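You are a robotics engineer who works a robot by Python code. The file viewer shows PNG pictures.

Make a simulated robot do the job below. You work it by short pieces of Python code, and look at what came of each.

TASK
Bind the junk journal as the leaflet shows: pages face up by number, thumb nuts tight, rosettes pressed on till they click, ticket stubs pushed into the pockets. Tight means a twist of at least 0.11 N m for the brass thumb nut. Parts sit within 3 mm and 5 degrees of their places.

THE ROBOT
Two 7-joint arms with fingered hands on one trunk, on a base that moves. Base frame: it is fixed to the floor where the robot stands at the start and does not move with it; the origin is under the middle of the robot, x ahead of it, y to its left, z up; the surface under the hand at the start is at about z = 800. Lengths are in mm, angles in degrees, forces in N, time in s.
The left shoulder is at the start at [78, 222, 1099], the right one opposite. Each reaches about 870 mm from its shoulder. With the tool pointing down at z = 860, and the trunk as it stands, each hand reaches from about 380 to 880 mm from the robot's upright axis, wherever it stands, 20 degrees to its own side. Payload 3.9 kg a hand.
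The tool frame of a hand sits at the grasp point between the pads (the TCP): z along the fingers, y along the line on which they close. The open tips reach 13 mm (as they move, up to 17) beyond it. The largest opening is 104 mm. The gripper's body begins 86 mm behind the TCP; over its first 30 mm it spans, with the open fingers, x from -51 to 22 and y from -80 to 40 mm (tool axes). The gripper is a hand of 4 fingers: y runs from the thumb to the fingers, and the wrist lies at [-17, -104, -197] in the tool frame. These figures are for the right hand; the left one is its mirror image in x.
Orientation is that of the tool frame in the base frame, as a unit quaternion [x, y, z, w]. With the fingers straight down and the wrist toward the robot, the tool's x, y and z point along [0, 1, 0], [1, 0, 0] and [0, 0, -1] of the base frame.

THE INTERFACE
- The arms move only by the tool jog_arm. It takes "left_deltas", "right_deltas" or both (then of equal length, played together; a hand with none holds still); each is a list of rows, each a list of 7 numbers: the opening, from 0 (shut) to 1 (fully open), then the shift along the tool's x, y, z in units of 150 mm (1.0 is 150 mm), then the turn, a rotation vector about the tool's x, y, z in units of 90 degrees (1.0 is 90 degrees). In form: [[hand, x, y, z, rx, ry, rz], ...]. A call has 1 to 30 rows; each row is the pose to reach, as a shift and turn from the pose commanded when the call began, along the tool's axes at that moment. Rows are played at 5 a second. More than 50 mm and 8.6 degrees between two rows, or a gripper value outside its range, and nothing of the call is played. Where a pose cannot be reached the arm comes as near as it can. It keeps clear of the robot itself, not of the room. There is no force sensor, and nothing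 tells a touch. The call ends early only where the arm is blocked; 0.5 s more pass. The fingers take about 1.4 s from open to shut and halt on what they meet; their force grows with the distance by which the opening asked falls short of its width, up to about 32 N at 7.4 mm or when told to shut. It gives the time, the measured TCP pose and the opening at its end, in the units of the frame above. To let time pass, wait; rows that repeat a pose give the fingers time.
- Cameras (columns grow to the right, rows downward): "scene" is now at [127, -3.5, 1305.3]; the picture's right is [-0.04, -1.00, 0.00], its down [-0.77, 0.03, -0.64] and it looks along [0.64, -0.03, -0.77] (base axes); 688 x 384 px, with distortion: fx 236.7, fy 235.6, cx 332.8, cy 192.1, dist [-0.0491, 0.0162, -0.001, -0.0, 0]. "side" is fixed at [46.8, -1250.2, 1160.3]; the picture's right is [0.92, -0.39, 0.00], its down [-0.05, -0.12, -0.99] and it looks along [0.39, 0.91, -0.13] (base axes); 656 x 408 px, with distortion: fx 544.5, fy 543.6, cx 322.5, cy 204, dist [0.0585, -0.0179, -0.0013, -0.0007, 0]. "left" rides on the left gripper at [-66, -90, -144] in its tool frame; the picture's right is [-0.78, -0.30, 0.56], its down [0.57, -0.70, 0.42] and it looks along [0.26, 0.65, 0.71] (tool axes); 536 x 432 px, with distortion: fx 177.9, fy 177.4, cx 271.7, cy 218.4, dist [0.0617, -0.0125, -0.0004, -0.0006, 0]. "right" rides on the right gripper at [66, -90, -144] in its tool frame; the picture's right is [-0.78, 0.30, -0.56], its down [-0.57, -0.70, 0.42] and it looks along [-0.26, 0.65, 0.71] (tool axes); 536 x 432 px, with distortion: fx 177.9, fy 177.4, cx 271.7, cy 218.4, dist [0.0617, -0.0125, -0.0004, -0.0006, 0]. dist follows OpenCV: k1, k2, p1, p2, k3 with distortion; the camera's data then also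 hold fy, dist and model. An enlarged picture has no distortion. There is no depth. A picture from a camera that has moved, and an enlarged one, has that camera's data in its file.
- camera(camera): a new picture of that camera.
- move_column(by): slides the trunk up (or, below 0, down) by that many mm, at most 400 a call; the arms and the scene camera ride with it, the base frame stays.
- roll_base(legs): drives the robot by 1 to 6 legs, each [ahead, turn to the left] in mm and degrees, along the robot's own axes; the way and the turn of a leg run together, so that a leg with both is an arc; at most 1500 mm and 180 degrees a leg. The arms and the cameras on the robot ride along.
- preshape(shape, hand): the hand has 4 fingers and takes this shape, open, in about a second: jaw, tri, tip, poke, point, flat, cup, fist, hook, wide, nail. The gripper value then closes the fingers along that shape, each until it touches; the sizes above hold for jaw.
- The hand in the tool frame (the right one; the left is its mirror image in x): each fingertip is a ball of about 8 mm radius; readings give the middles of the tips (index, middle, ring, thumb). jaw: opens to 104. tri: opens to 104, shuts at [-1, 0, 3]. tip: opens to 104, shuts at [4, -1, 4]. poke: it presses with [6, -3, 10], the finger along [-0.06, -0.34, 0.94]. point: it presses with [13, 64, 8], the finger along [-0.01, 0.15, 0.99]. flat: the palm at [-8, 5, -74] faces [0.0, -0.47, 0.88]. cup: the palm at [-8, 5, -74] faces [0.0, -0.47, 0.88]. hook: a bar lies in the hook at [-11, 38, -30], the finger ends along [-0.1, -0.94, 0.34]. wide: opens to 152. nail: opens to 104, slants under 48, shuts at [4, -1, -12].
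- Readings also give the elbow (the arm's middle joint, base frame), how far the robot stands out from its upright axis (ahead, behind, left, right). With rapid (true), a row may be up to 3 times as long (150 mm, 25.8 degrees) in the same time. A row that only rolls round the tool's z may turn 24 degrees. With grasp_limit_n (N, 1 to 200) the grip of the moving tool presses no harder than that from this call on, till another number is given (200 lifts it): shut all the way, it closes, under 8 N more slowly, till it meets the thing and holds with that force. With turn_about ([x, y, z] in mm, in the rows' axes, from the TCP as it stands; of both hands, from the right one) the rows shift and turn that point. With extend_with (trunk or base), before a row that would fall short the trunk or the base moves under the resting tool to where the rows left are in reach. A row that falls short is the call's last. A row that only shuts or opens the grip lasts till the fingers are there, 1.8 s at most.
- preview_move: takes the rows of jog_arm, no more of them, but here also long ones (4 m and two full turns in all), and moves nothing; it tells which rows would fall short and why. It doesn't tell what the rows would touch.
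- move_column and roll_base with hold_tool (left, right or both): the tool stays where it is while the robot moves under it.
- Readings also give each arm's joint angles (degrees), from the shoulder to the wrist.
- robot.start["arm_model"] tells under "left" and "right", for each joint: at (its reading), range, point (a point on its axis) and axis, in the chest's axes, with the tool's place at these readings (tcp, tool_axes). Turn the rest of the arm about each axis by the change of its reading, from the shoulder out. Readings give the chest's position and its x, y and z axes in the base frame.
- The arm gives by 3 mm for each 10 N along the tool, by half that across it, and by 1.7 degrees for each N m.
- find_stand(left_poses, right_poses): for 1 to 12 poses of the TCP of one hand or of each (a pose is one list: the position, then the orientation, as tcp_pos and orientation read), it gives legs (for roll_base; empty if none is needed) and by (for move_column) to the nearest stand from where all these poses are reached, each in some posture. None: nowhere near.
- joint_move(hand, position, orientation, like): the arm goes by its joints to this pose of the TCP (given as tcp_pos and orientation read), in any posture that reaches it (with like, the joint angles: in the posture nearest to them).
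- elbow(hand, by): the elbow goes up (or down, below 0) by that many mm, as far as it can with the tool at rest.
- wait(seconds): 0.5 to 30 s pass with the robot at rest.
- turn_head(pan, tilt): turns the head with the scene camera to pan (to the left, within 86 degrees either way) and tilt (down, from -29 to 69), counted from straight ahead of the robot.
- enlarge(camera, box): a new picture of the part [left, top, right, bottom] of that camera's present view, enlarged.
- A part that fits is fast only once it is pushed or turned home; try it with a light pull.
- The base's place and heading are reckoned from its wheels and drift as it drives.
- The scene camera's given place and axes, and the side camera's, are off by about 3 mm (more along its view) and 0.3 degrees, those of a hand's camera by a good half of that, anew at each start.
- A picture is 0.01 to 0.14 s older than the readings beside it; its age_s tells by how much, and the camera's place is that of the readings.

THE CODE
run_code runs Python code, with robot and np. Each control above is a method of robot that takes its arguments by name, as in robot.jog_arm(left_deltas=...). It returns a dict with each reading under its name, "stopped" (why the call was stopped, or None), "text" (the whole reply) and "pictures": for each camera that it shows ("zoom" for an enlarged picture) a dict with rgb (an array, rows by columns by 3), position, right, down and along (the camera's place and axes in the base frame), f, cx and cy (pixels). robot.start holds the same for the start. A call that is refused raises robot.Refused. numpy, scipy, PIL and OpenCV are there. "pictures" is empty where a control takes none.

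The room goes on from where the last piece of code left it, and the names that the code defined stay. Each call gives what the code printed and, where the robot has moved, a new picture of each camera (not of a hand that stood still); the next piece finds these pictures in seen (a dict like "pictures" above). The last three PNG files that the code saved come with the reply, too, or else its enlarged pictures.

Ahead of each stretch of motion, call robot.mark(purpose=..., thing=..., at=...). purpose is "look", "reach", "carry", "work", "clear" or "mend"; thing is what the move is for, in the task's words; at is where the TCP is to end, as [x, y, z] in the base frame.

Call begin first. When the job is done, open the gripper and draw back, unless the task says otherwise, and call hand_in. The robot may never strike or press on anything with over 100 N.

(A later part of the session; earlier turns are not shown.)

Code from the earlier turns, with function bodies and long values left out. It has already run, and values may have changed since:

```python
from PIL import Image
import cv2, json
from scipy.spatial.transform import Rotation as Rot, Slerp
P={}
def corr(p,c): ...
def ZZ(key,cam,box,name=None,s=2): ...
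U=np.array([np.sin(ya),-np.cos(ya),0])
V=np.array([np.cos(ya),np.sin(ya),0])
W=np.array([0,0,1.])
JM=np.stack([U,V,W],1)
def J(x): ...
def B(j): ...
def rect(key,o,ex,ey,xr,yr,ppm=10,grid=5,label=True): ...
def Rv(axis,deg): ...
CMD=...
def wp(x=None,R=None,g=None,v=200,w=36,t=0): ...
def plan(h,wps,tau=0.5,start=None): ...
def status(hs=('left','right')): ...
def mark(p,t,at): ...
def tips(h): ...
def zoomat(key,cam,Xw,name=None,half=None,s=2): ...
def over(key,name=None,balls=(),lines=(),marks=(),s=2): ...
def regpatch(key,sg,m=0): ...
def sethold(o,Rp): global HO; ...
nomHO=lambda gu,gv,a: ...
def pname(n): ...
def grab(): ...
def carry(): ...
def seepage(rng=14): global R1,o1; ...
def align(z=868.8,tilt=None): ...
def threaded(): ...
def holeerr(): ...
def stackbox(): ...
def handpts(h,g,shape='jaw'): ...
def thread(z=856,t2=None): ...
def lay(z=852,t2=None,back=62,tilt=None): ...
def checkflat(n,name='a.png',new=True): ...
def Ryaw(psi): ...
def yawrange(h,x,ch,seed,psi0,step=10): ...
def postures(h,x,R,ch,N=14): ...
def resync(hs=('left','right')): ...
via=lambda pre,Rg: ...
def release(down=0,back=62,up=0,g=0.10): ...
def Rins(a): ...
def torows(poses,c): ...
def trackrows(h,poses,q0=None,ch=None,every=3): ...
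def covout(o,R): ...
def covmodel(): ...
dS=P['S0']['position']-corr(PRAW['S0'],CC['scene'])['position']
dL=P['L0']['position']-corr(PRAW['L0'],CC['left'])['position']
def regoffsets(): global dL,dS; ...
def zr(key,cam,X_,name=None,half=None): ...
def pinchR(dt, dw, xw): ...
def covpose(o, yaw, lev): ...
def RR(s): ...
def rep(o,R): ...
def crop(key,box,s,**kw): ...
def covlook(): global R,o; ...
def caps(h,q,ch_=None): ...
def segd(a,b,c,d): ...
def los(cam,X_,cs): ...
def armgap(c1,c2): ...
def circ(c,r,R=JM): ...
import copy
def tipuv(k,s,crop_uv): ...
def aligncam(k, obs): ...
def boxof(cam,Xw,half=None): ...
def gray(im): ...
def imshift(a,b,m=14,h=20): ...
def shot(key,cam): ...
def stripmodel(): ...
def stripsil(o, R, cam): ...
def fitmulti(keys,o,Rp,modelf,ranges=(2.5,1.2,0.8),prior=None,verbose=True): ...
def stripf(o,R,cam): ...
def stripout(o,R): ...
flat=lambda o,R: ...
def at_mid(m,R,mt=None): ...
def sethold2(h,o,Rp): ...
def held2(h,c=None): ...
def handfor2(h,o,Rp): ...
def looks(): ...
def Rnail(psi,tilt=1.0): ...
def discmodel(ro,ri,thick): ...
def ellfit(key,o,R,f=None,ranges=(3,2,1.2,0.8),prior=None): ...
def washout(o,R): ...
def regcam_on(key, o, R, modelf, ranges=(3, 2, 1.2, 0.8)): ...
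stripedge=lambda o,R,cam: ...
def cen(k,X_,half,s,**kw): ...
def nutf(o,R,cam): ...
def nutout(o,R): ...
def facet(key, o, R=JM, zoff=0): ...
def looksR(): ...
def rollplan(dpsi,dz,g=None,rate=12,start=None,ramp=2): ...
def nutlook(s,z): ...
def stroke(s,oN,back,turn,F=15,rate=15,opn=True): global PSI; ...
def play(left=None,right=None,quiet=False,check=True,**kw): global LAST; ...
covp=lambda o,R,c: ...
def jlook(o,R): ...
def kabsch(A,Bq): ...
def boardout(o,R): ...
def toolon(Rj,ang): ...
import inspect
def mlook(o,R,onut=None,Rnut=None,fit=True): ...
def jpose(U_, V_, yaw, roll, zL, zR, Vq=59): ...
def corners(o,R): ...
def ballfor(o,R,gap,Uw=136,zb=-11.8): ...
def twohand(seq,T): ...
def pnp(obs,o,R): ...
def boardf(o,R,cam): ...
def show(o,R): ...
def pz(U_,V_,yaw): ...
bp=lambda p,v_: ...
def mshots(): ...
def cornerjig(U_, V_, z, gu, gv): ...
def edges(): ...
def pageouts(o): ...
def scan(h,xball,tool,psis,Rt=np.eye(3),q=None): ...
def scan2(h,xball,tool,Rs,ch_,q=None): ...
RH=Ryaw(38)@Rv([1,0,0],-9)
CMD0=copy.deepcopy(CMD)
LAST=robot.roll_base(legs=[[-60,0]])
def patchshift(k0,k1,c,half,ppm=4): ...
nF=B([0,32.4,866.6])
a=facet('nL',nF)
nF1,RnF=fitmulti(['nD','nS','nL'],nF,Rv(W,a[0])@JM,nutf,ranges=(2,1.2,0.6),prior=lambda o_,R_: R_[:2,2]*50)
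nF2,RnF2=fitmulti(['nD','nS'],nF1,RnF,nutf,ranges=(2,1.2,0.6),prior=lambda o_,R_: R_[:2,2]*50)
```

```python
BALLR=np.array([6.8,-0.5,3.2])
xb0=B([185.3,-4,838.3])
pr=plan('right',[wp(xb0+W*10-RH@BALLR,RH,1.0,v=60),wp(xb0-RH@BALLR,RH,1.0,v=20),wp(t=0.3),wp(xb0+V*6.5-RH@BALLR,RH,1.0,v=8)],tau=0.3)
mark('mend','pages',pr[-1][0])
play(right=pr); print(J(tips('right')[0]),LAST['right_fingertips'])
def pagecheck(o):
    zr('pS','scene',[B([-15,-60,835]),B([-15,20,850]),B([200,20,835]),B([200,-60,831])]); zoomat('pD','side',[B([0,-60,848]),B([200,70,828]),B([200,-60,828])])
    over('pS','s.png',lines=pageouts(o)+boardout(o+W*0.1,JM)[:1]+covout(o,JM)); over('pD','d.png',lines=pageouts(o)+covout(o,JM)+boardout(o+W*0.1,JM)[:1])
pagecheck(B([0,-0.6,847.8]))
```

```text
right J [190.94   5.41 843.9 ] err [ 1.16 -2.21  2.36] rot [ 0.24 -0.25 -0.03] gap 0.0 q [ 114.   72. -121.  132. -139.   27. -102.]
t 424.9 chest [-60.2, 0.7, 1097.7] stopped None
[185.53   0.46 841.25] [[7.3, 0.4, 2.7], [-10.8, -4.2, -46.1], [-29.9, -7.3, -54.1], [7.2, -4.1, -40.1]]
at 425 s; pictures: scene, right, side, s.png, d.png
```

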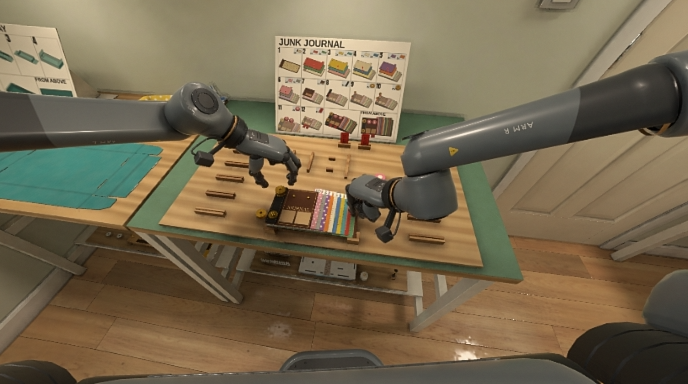

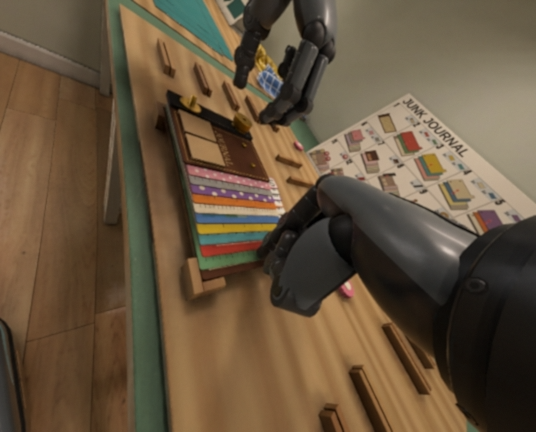

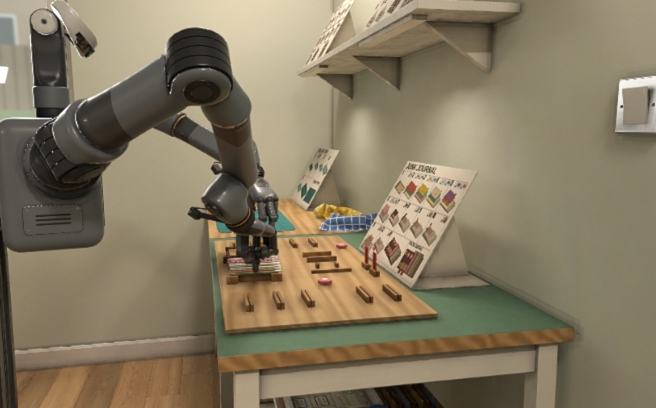

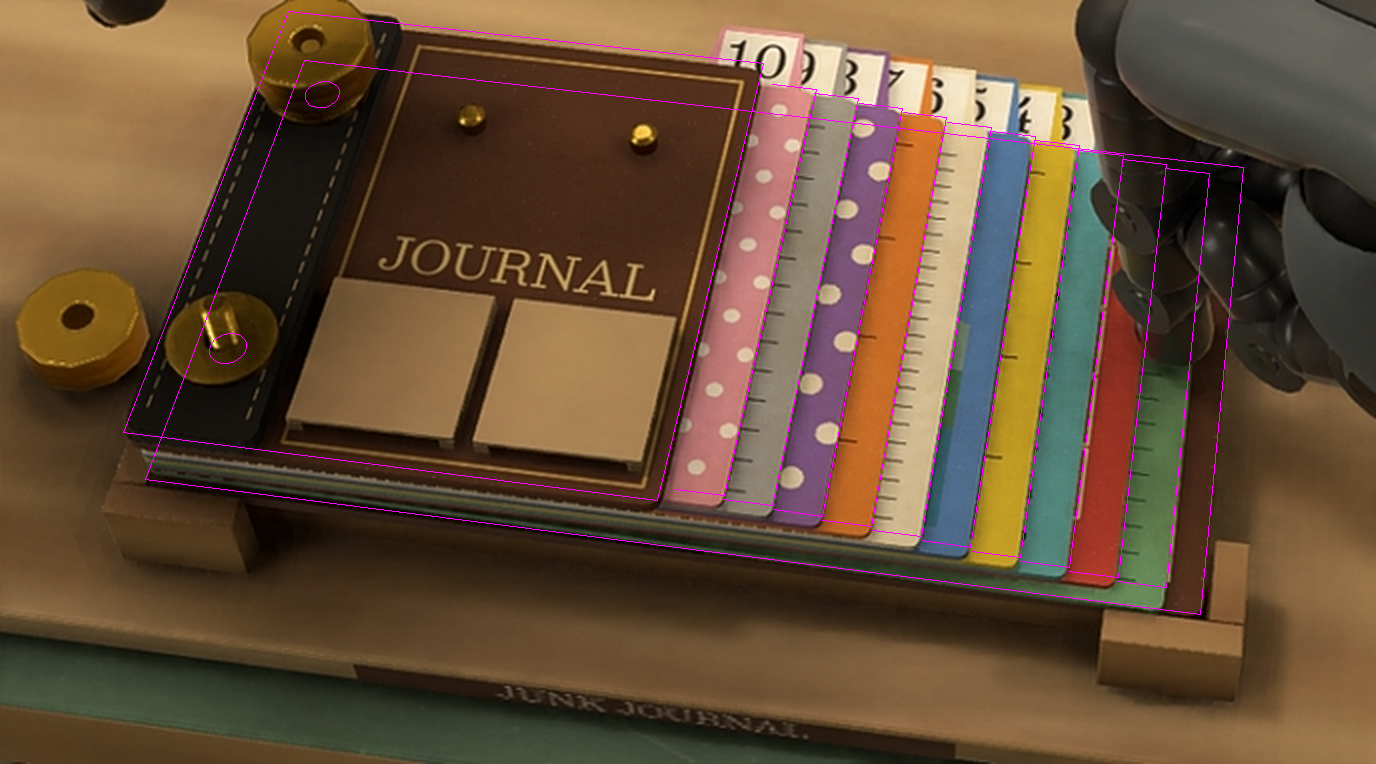

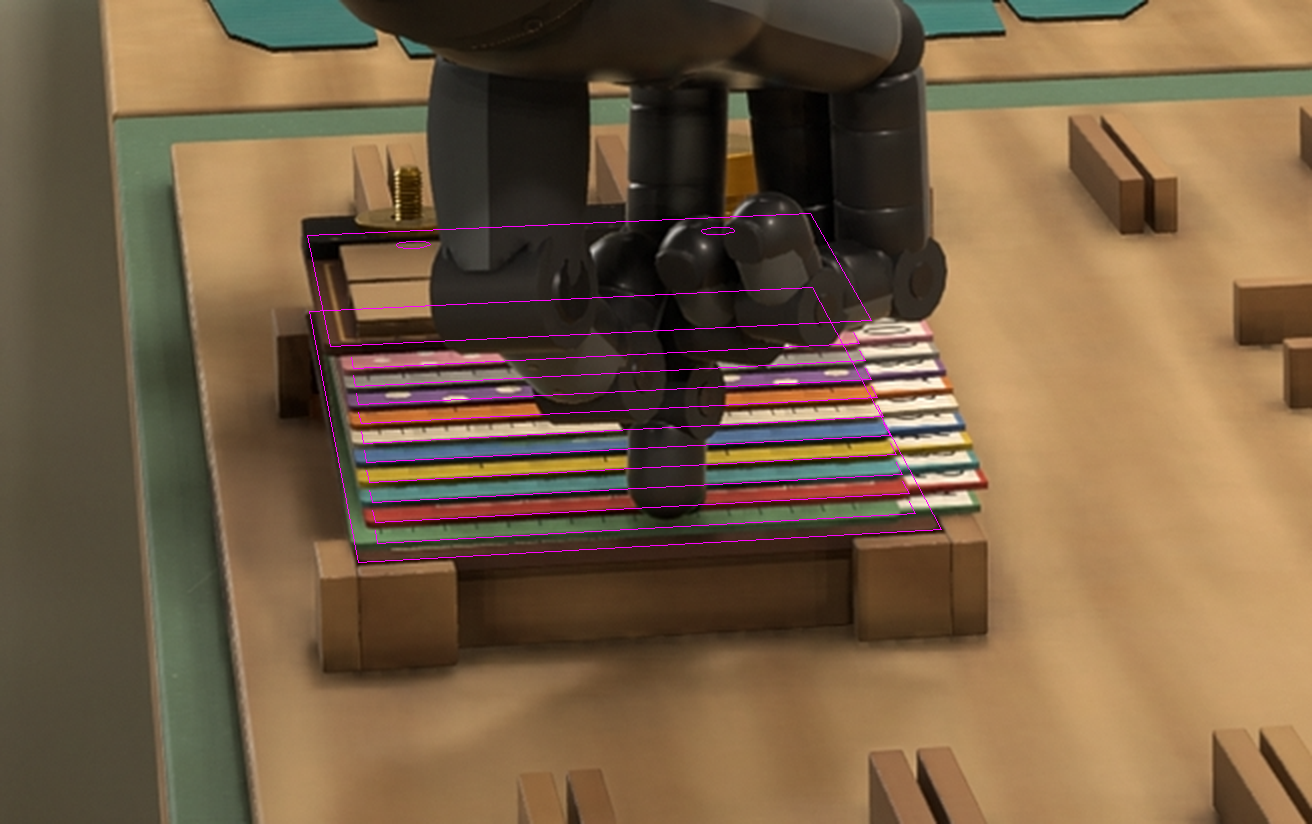

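```python
x=CMD['right'][0]; xb1=B([189.0,-5,837.2])
pr=plan('right',[wp(x+W*7-V*2,RH,1.0,v=25),wp(xb1+W*8-RH@BALLR,RH,1.0,v=30),wp(xb1-RH@BALLR,RH,1.0,v=20),wp(t=0.3),wp(xb1+V*6.2-RH@BALLR,RH,1.0,v=8)],tau=0.3)
mark('mend','page 1',pr[-1][0])
play(right=pr); print(J(tips('right')[0]),LAST['right_fingertips'])
pagecheck(B([0,-0.6,847.8]))
```

```text
right J [193.83   5.75 841.8 ] err [ 0.35 -0.56  1.36] rot [ 0.27 -0.14 -0.02] gap 0.0 q [ 114.   73. -122.  132. -139.   26. -103.]
t 427.8 chest [-60.1, 0.9, 1097.7] stopped None
[191.99  -0.46 839.72] [[5.9, -3.0, 1.6], [-10.8, -4.2, -46.1], [-29.9, -7.3, -54.1], [7.2, -4.1, -40.1]]
at 428 s; pictures: scene, side, s.png, d.png
```

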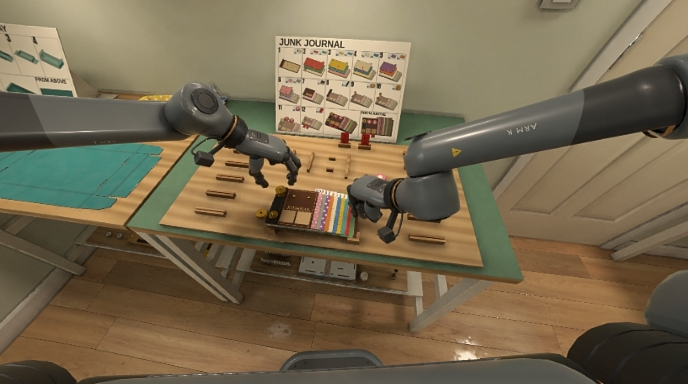

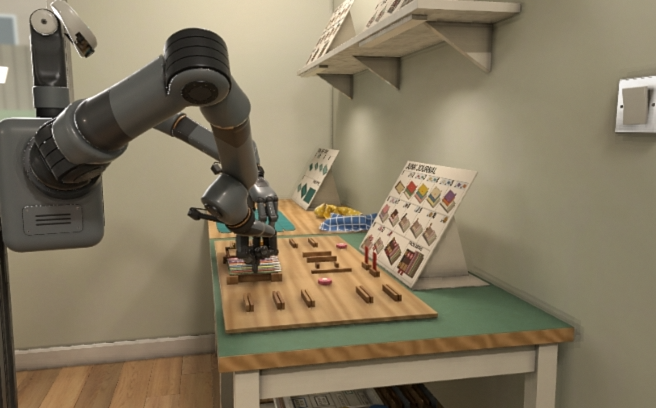

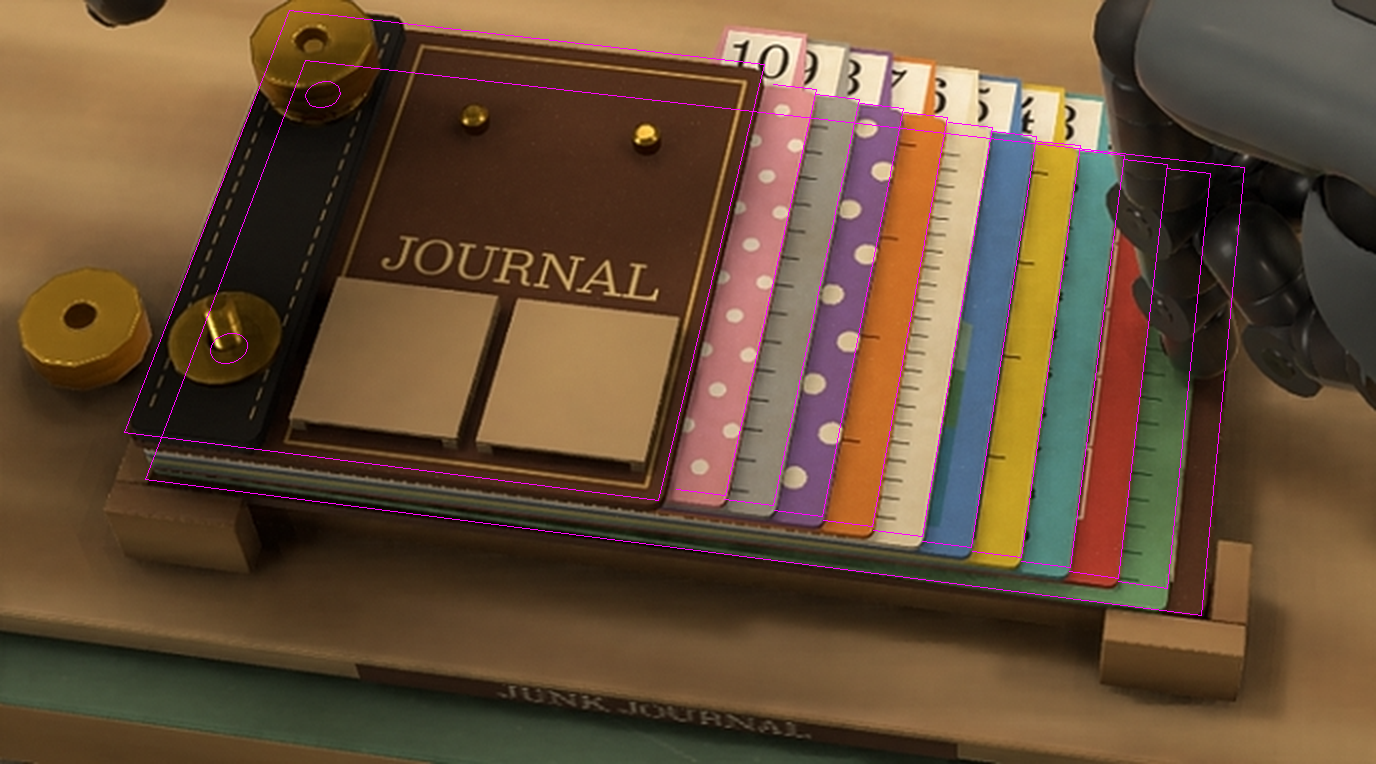

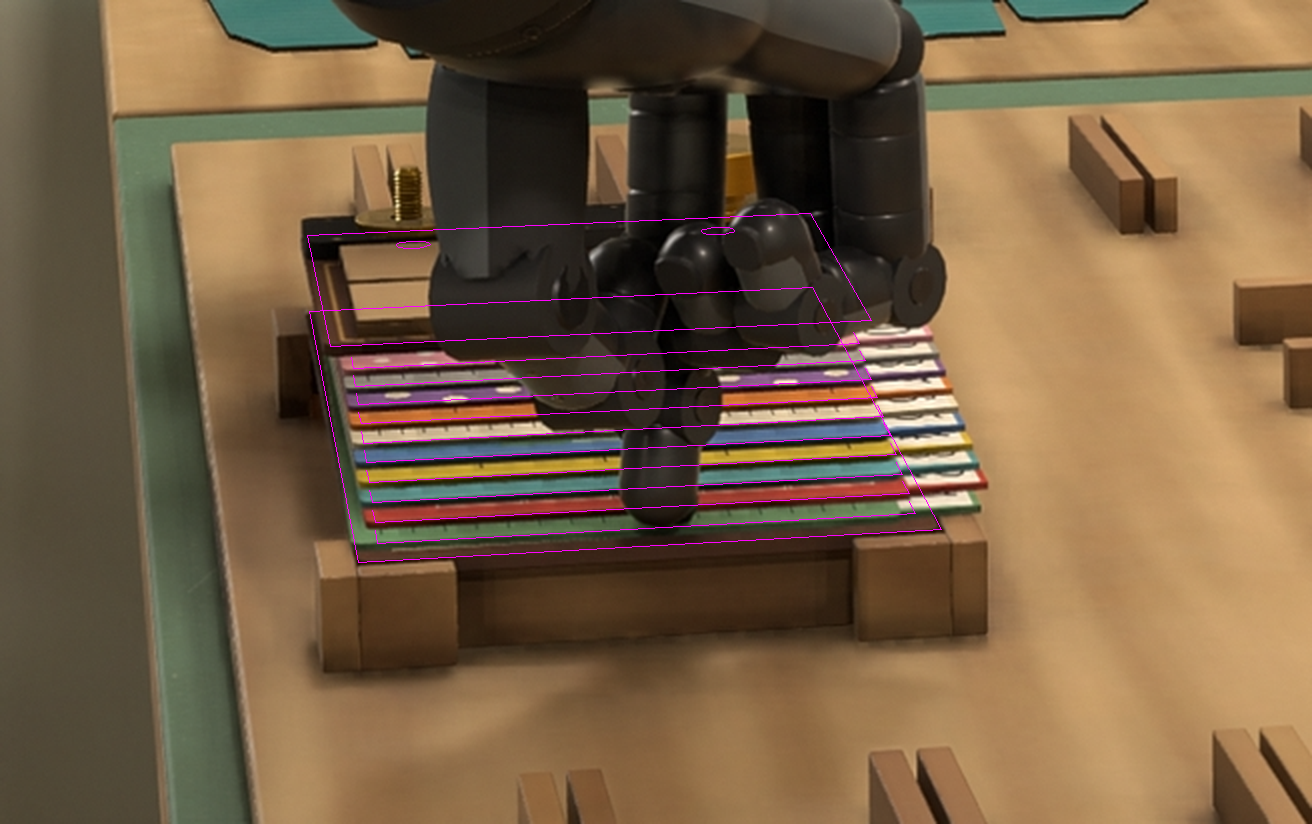

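```python
x=CMD['right'][0]; xb2=B([166,-68,838.9])
pr=plan('right',[wp(x+W*10-V*1,RH,1.0,v=35),wp(B([170,-60,851])-RH@BALLR,RH,1.0,v=80),wp(xb2+W*6-V*1-RH@BALLR,RH,1.0,v=40),wp(xb2-RH@BALLR,RH,1.0,v=20)],tau=0.35)
mark('mend','page 1',pr[-1][0])
play(right=pr); print(J(tips('right')[0]),LAST['right_fingertips'])
t=tips('right')[0]
zoomat('pD','side',[t]); zr('pS','scene',[t]); zoomat('pR','right',[t+V*5-W*5]); zoomat('pL','left',[t])
ls=[B([[u,-56.5,z] for u in (150,166,180)]) for z in (831,832.5)]
Image.fromarray(np.hstack([cen('pD',t,330,4,balls=[(t,7.3)],lines=ls,marks=[B([165,-56.3,832.5]),B([165,-56.3,831])]),cen('pS',t,330,3,balls=[(t,7.3)])])).save('n.png'); over('pR','r.png')
```

```text
right J [171.44 -63.67 841.5 ] err [ 0.96 -0.78 -0.64] rot [ 0.24 -0.25 -0.03] gap 0.0 q [ 109.   70. -112.  143. -145.   42.  -92.]
t 430.2 chest [-60.1, 0.8, 1097.7] stopped None
[166.46 -68.72 838.79] [[7.1, 0.0, 2.7], [-10.8, -4.2, -46.1], [-29.9, -7.3, -54.1], [7.2, -4.1, -40.1]]
at 430 s; pictures: scene, right, side, n.png, r.png
```

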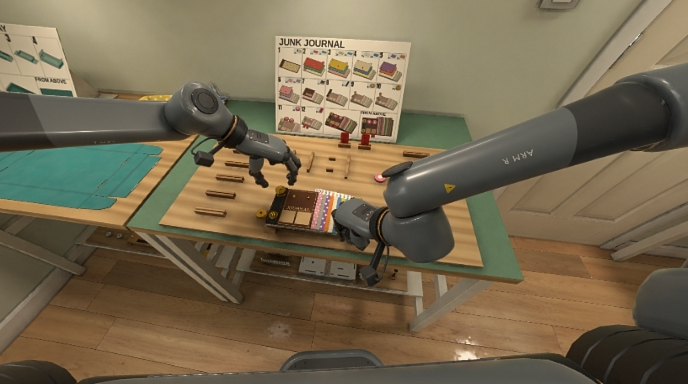

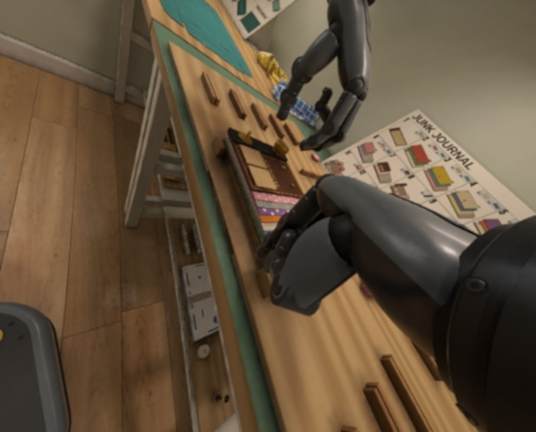

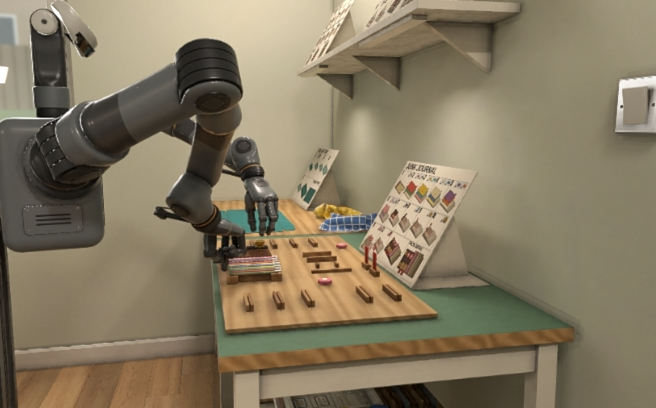

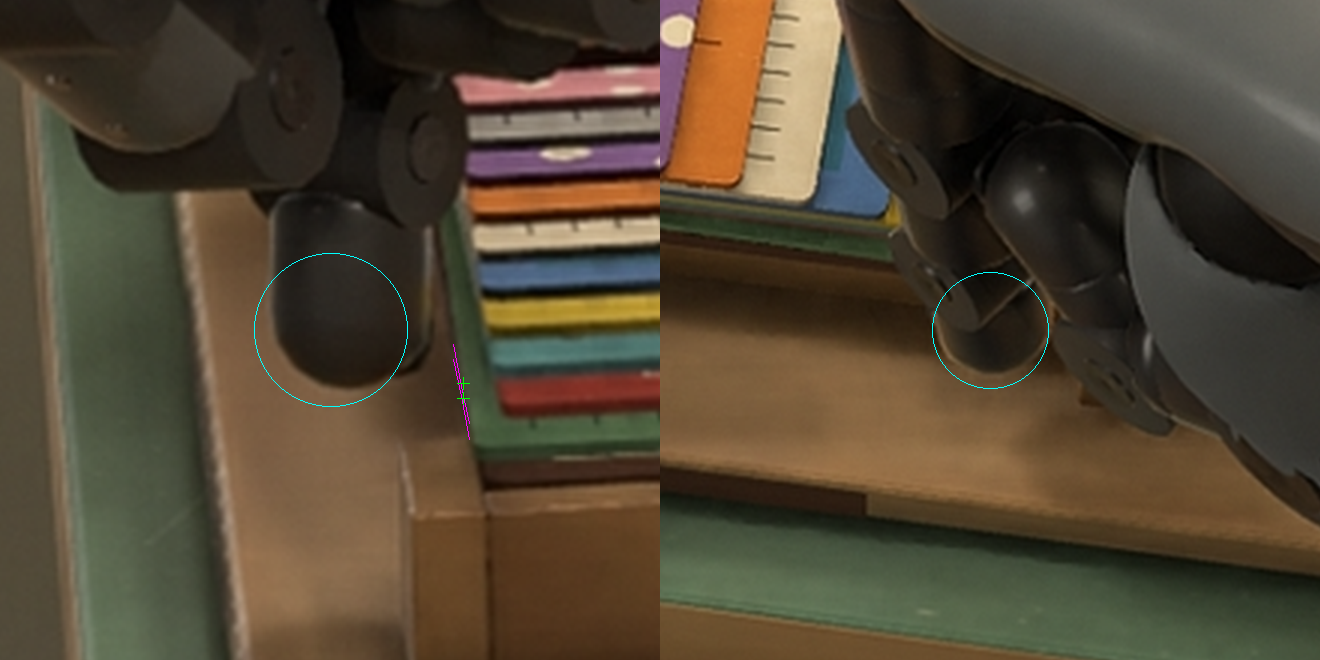

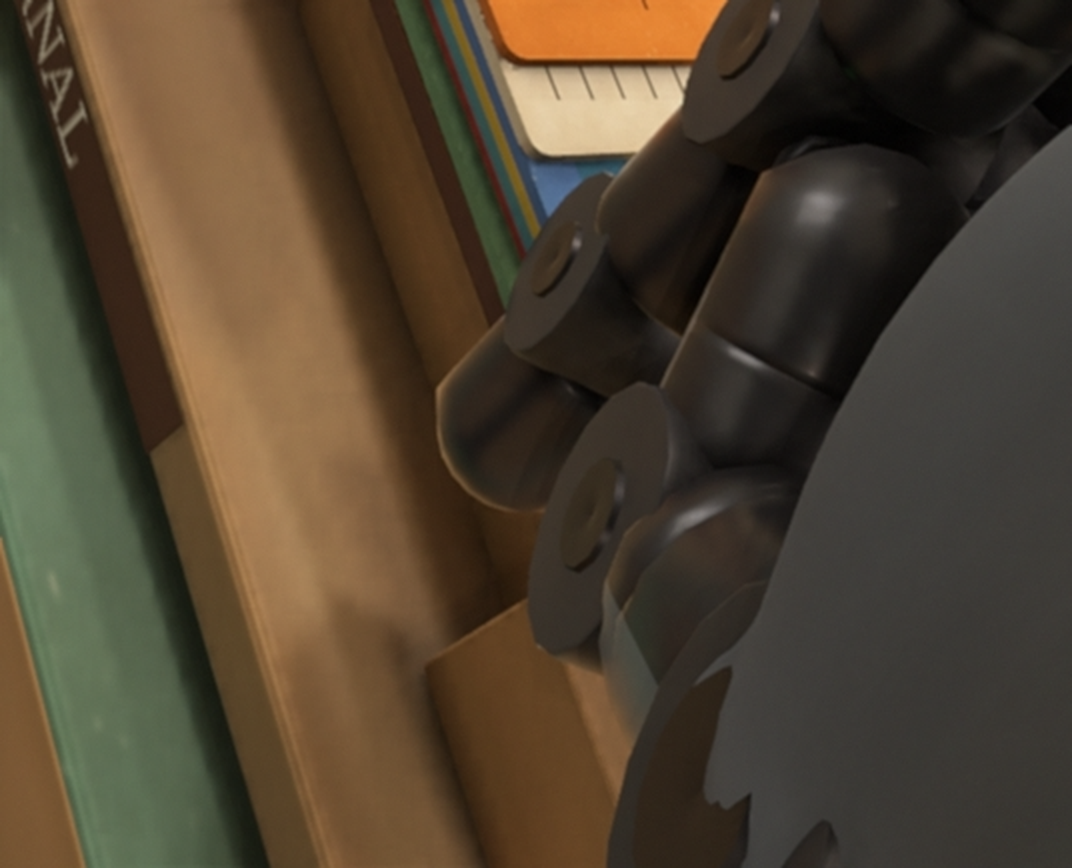

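```python
x=CMD['right'][0]
pr=plan('right',[wp(x+V*2.5-W*1.1,RH,1.0,v=10),wp(x+V*9.2-W*1.1,RH,1.0,v=8)],tau=0.3)
mark('mend','page 1',pr[-1][0])
play(right=pr); print(J(tips('right')[0]),LAST['right_fingertips'])
pagecheck(B([0,-0.6,847.8]))
```

```text
right J [170.55 -53.66 841.6 ] err [0.07 0.03 0.56] rot [ 0.24 -0.25 -0.03] gap 0.0 q [ 110.   69. -114.  141. -144.   40.  -92.]
t 432.2 chest [-60.1, 0.9, 1097.9] stopped None
[167.66 -60.14 838.8 ] [[6.8, -2.5, 2.4], [-10.8, -4.2, -46.1], [-29.9, -7.3, -54.1], [7.2, -4.1, -40.1]]
at 432 s; pictures: scene, right, side, s.png, d.png
```

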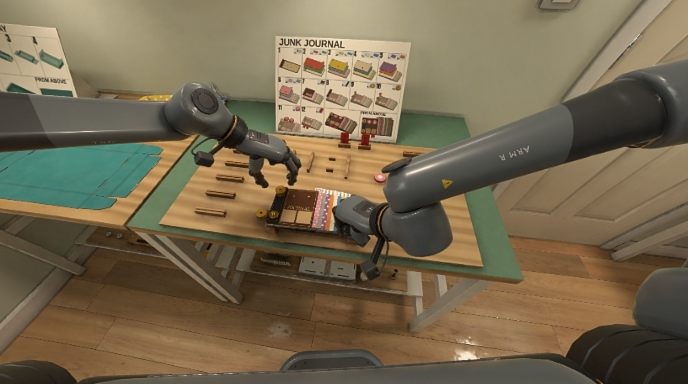

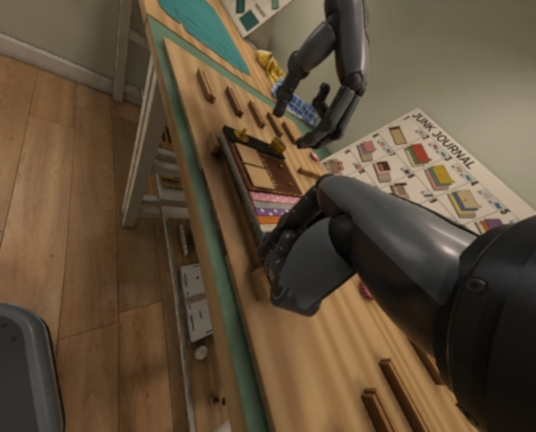

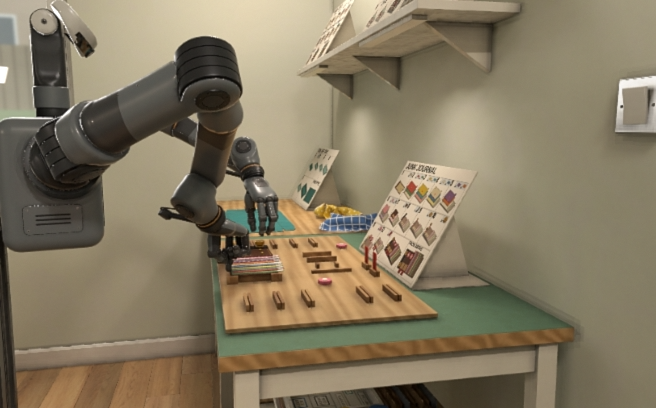

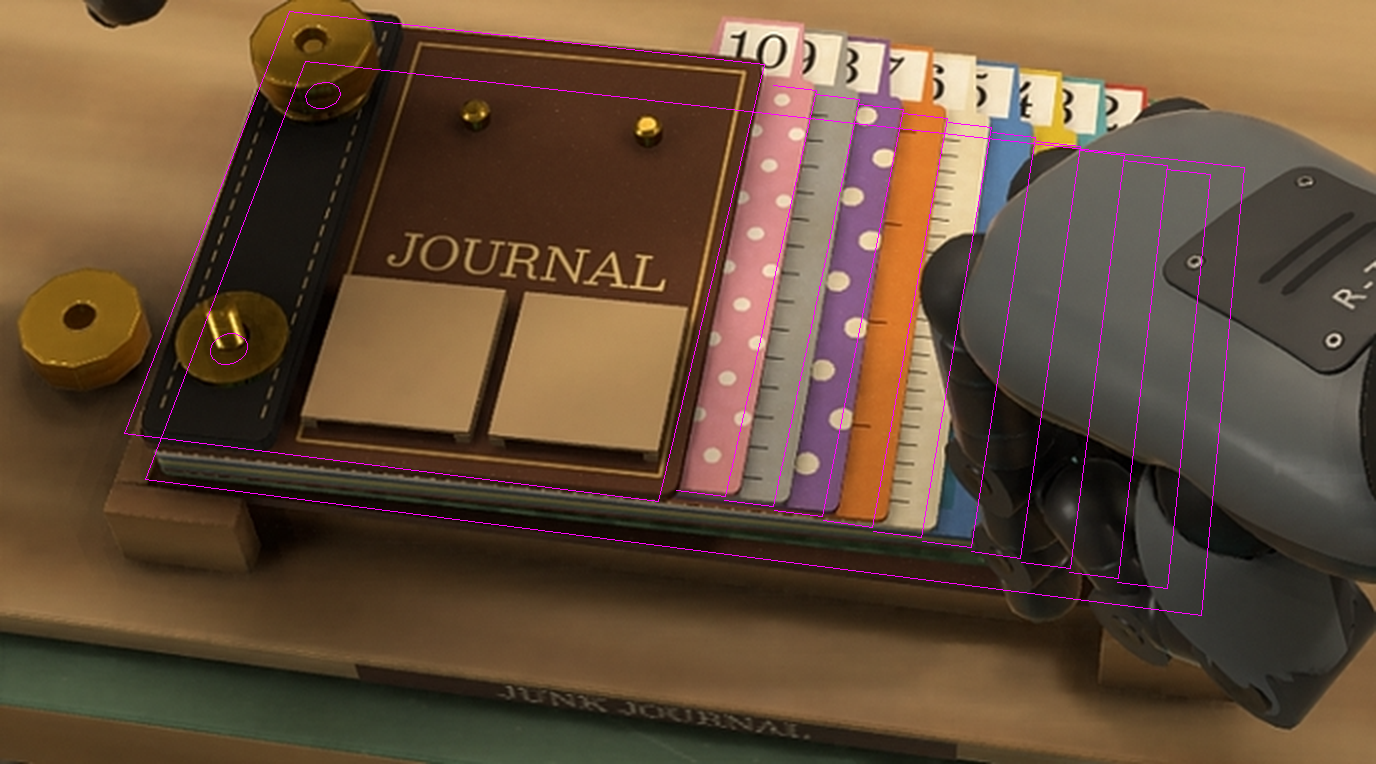

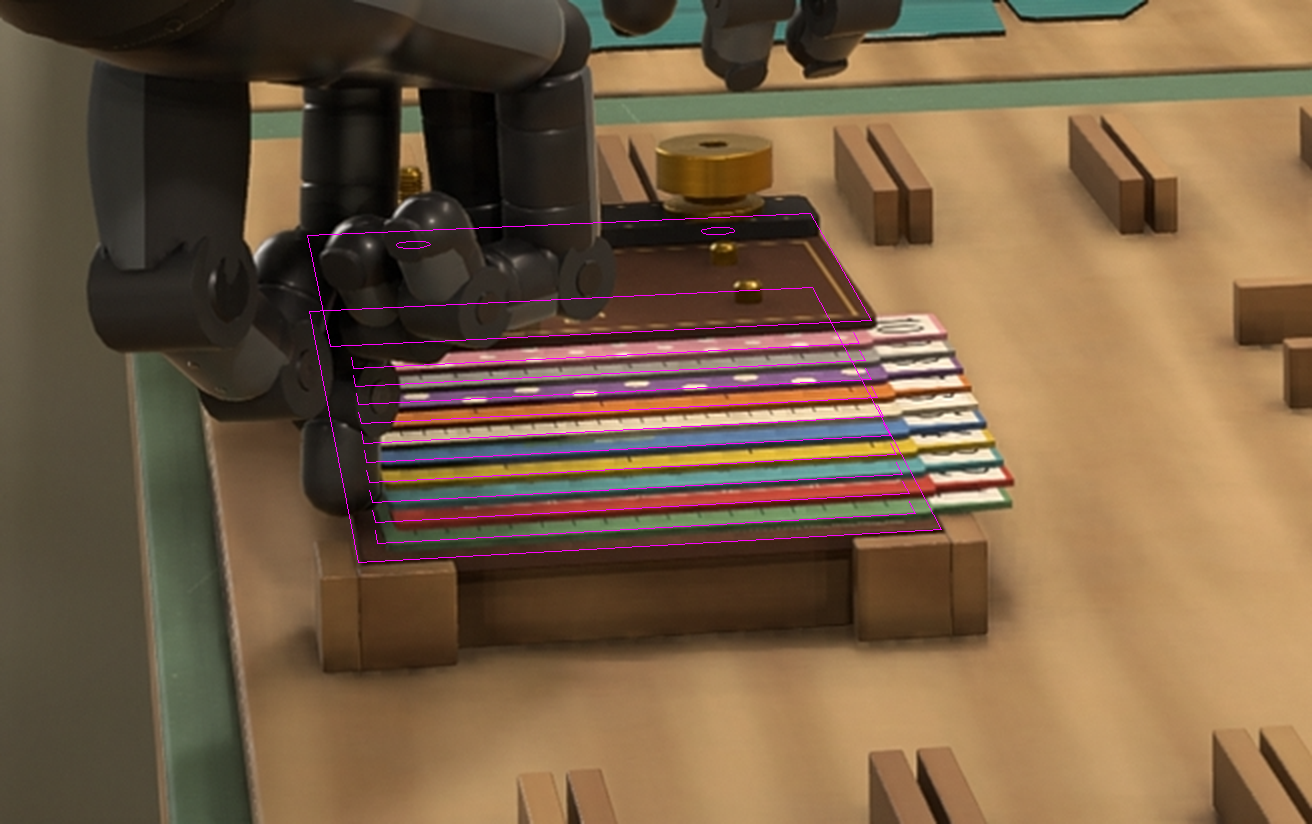

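```python
zoomat('nD','side',[nF+W*15]); zr('nS','scene',[nF+W*15]); zoomat('nL','left',[nF])
nF2,RnF2=fitmulti(['nD','nS'],nF1,RnF,nutf,ranges=(2,1.2,0.6),prior=lambda o_,R_: R_[:2,2]*50); print(J(nF2),np.degrees(Rot.from_matrix(JM.T@RnF2).as_rotvec()))
nF3,RnF3=fitmulti(['nD','nL'],nF2,RnF2,nutf,ranges=(2,1.2,0.6),prior=lambda o_,R_: R_[:2,2]*50); print(J(nF3),np.degrees(Rot.from_matrix(JM.T@RnF3).as_rotvec()))
print(facet('nL',nF3),facet('nS',nF2))
def ctips(h):
    x,R,_=CMD[h]; return x+np.array(LAST[h+'_fingertips'])@R.T
bl=[(t,7.0) for t in ctips('left')[[0,1,3]]]; print(J(ctips('left')),J(tips('left')))
Image.fromarray(np.hstack([cen(k,nF2+W*15,360,3,lines=nutout(nF2,RnF2),balls=bl) for k in ('nD','nS')])).save('n.png')
```

```text
fit [('nD', 44, 0.07), ('nS', 54, 0.15)]
[  0.87  31.68 867.27] [ 0.08  0.72 20.5 ]
 fit [('nD', 37, 0.14), ('nL', 36, 0.13)]
[ -0.19  30.57 866.9 ] [-0.4   1.71 -2.31]
(np.float64(22.658578317220925), np.float64(0.1336707096043168), np.int64(107)) (np.float64(20.715406312531357), np.float64(0.16727511532224043), np.int64(118))
[[ 31.01  34.73 893.6 ]
 [ 22.    52.18 893.2 ]
 [-17.69  55.44 950.9 ]
 [-28.21  18.33 893.7 ]] [[ 29.85  34.56 893.9 ]
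 [ 20.89  52.03 893.5 ]
 [-18.79  55.39 951.2 ]
 [-29.41  18.31 894.  ]]
at 432 s; pictures: n.png
```

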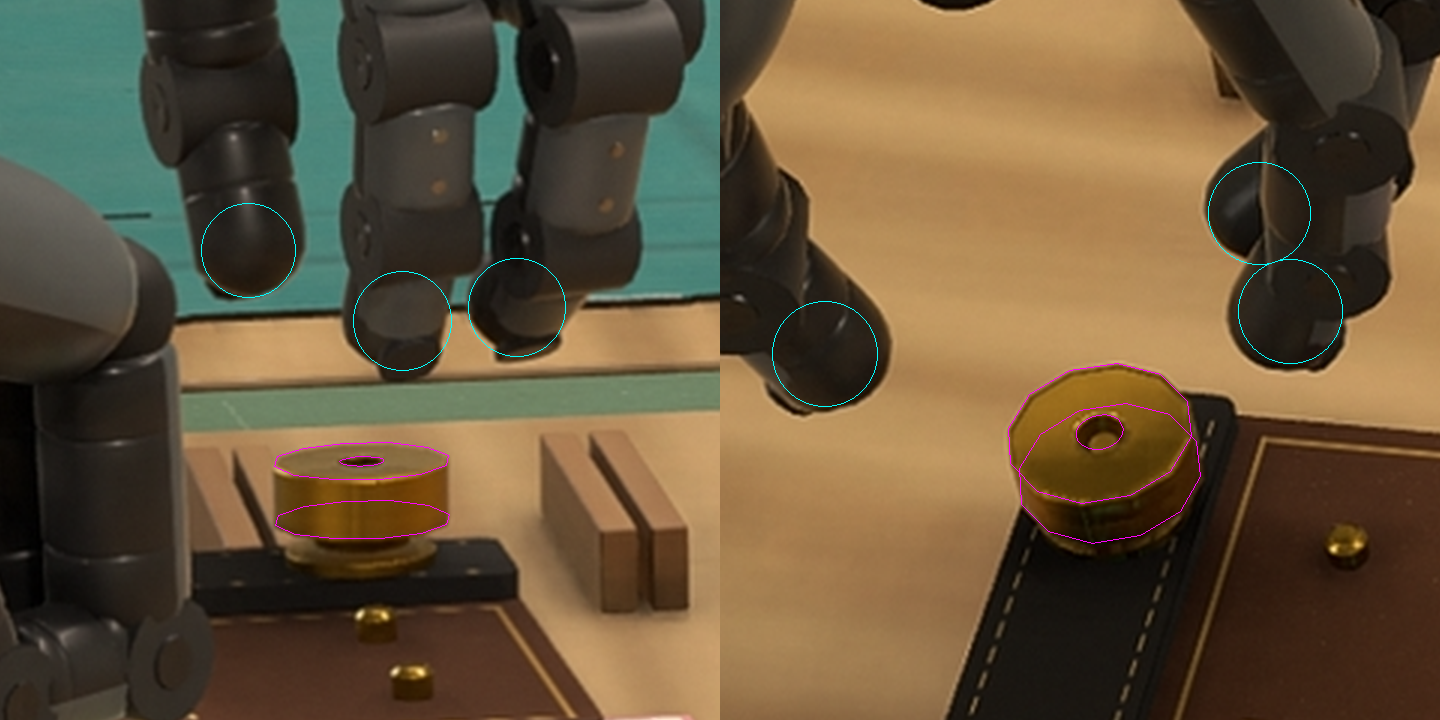

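```python
AXL=np.array([1.8,-1.0,0.]); NC={'F':B([0.7,31.8,0])}; PSI=280.7
def nutpose(c,ztop,psi,dz=-0.6):
    R=Ryaw(psi); x=np.array([c[0],c[1],B([0,0,ztop+dz])[2]]); return x-R@AXL,R
x=CMD['right'][0]; xh=B([178,15,838.4])
pr=plan('right',[wp(x-V*5+W*2,RH,1.0,v=25),wp(x-V*4+W*15,RH,1.0,v=45),wp(xh+W*13-RH@BALLR,RH,1.0,v=90),wp(xh-RH@BALLR,RH,1.0,v=20)],tau=0.35)
xg,Rg=nutpose(NC['F'],867.0,PSI)
pl=plan('left',[wp(t=0.8),wp(xg+W*14,Rg,0.40,v=40),wp(xg,Rg,0.40,v=30)],tau=0.35)
mark('reach','far thumb nut',xg)
play(left=pl,right=pr); print(J(tips('right')[0]),LAST['right_fingertips'])
BOXL=np.array([536-318,219,536-229,291.])
ZZ('ih','left',BOXL,'l.png'); zr('nS','scene',[nF+W*15]); zoomat('nR','right',[nF,B([0,-33,860])],'r.png')
bl=[(t,7.0) for t in ctips('left')[[0,1,3]]]; over('nS','s.png',lines=nutout(nF2,RnF2),balls=bl)
```

```text
left J [  3.05  30.85 866.7 ] err [0.76 0.36 0.3 ] rot [0.22 0.06 0.21] gap 41.7 q [  97.   74. -114.  103.  -36.   36.  112.]
right J [183.14  19.09 843.6 ] err [ 0.66 -1.03  1.96] rot [ 0.27 -0.14 -0.02] gap 0.0 q [ 114.   70. -121.  128. -137.   26. -104.]
t 435.2 chest [-60.6, 0.7, 1097.7] stopped None
[176.91  14.46 840.89] [[7.6, 1.2, 2.9], [-10.8, -4.2, -46.1], [-29.9, -7.3, -54.1], [7.2, -4.1, -40.1]]
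at 435 s; pictures: scene, right, left, side, l.png, r.png, s.png
```

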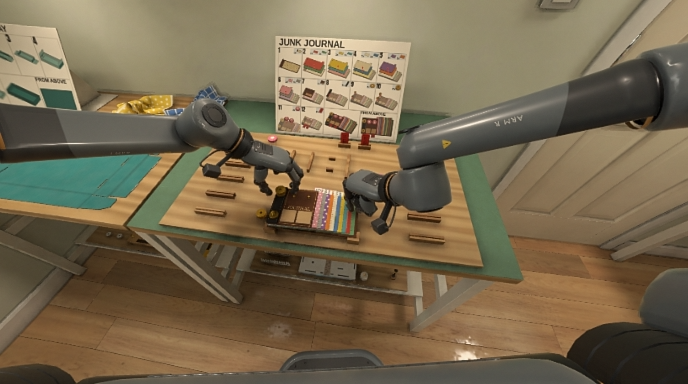

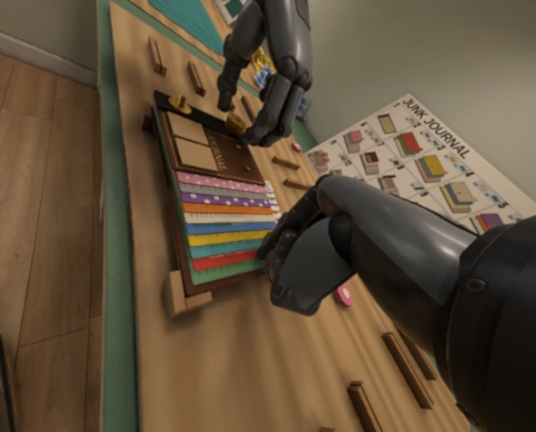

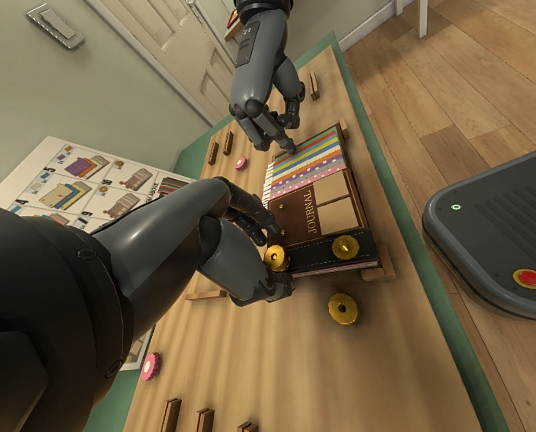

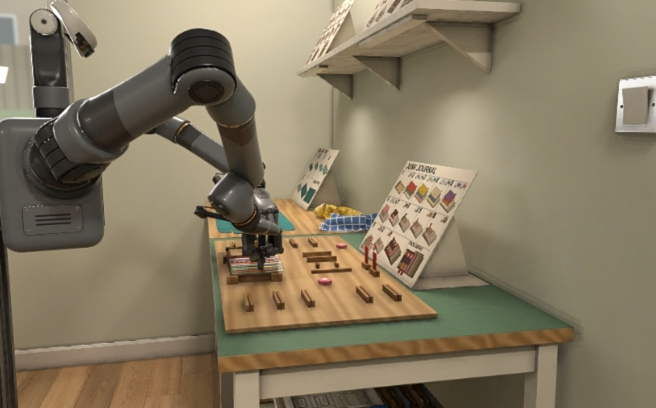

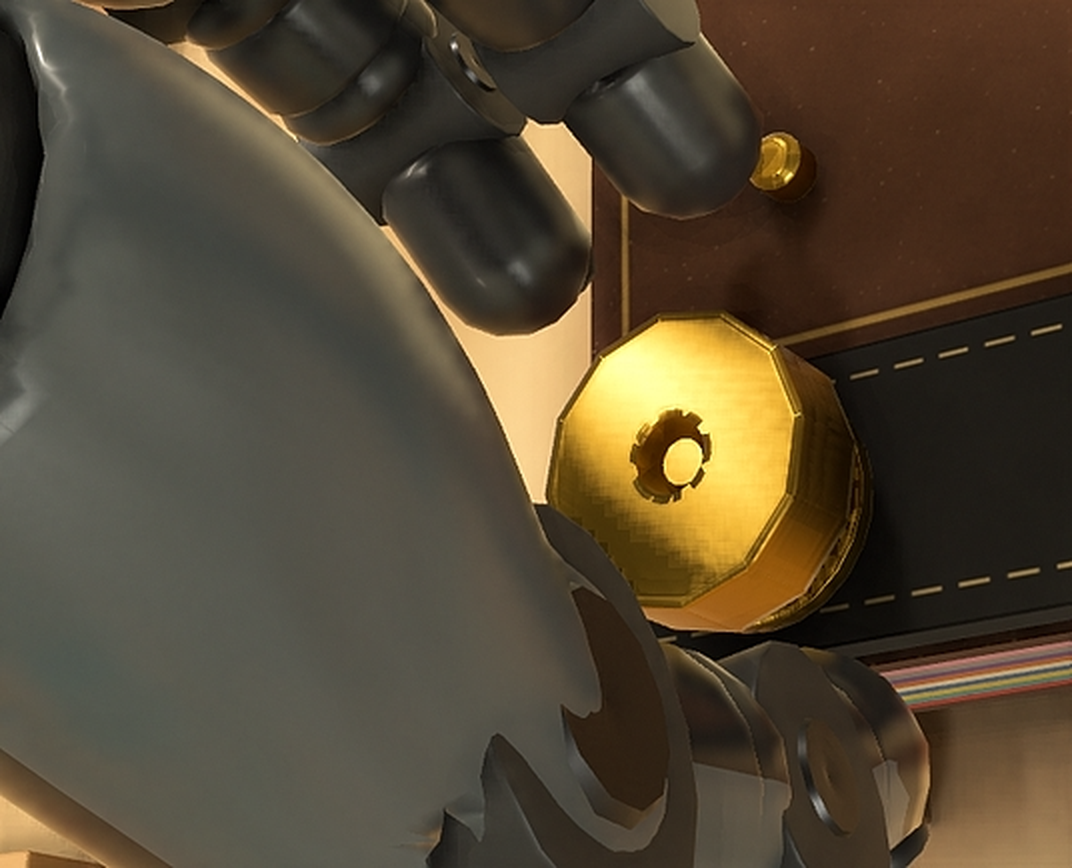

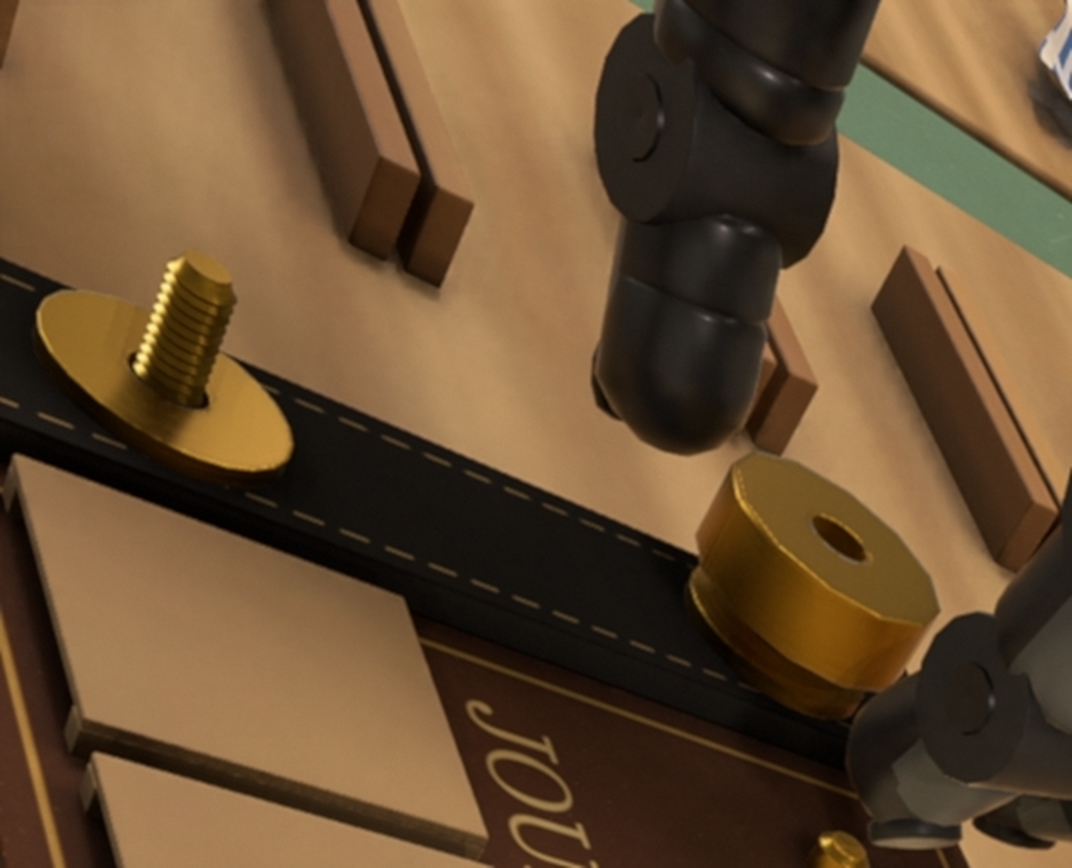

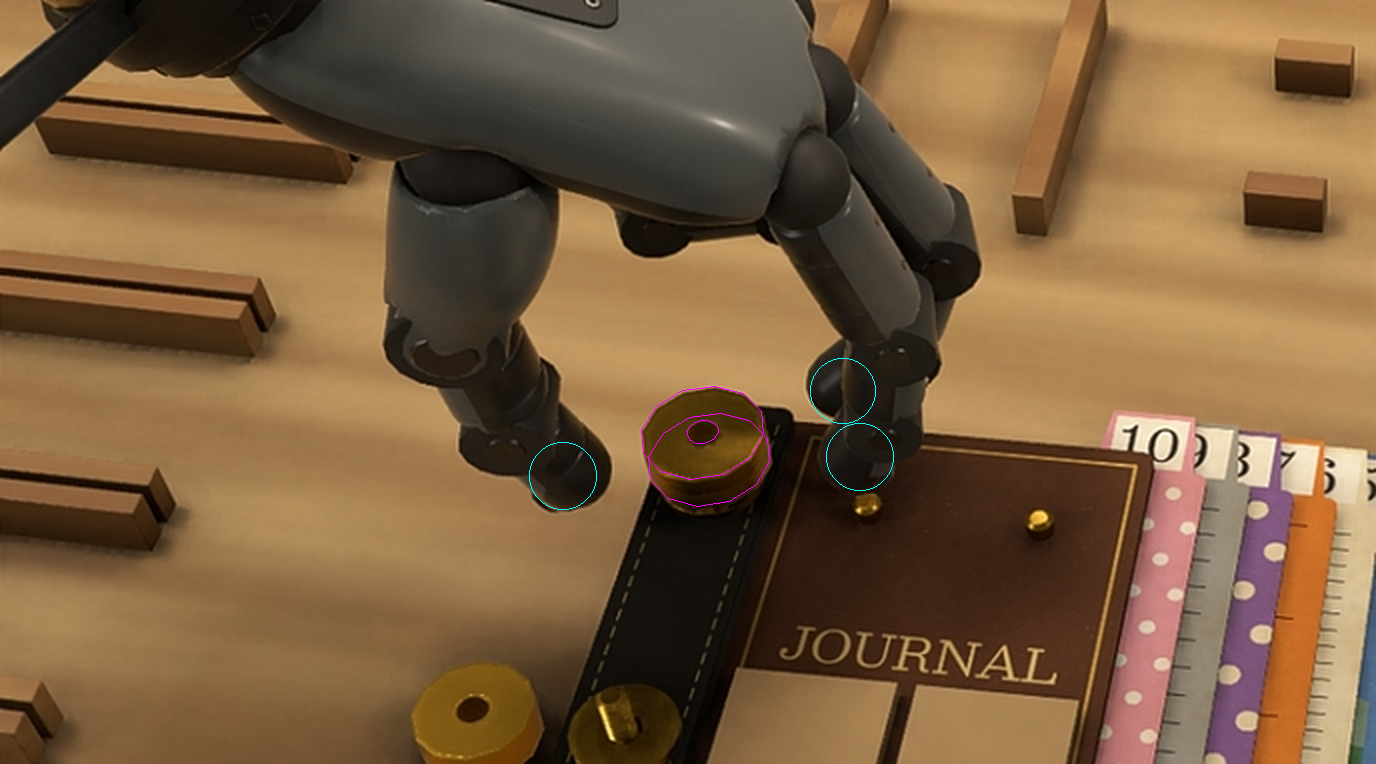

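```python
mark('work','far thumb nut',xg)
play(left=[(xg,Rg,0.0)],grasp_limit_n=15); print(LAST['left_fingertips'])
BOXN=boxof('right',[nF,B([0,-33,860])])
def nutpics(name='n.png'):
    ZZ('ih','left',BOXL); ZZ('nR','right',BOXN)
    Image.fromarray(np.hstack([P['ih']['rgb'],P['nR']['rgb']])).resize((1608,651),Image.LANCZOS).save(name)
nutpics('n0.png'); ih0=P['ih']['rgb'].copy(); nR0=copy.deepcopy(P['nR'])
```

```text
left J [  5.2   30.24 869.4 ] err [ 2.91 -0.25  3.  ] rot [ 0.25 -0.05  0.21] gap 3.1 q [  97.   74. -114.  103.  -36.   36.  112.]
t 436.7 chest [-60.7, 0.2, 1097.7] stopped None
[[-8.1, 12.3, 6.7], [11.2, 14.7, 5.6], [29.7, -6.1, -53.9], [-0.2, -22.1, 5.1]]
at 437 s; pictures: scene, left, side, n0.png
```

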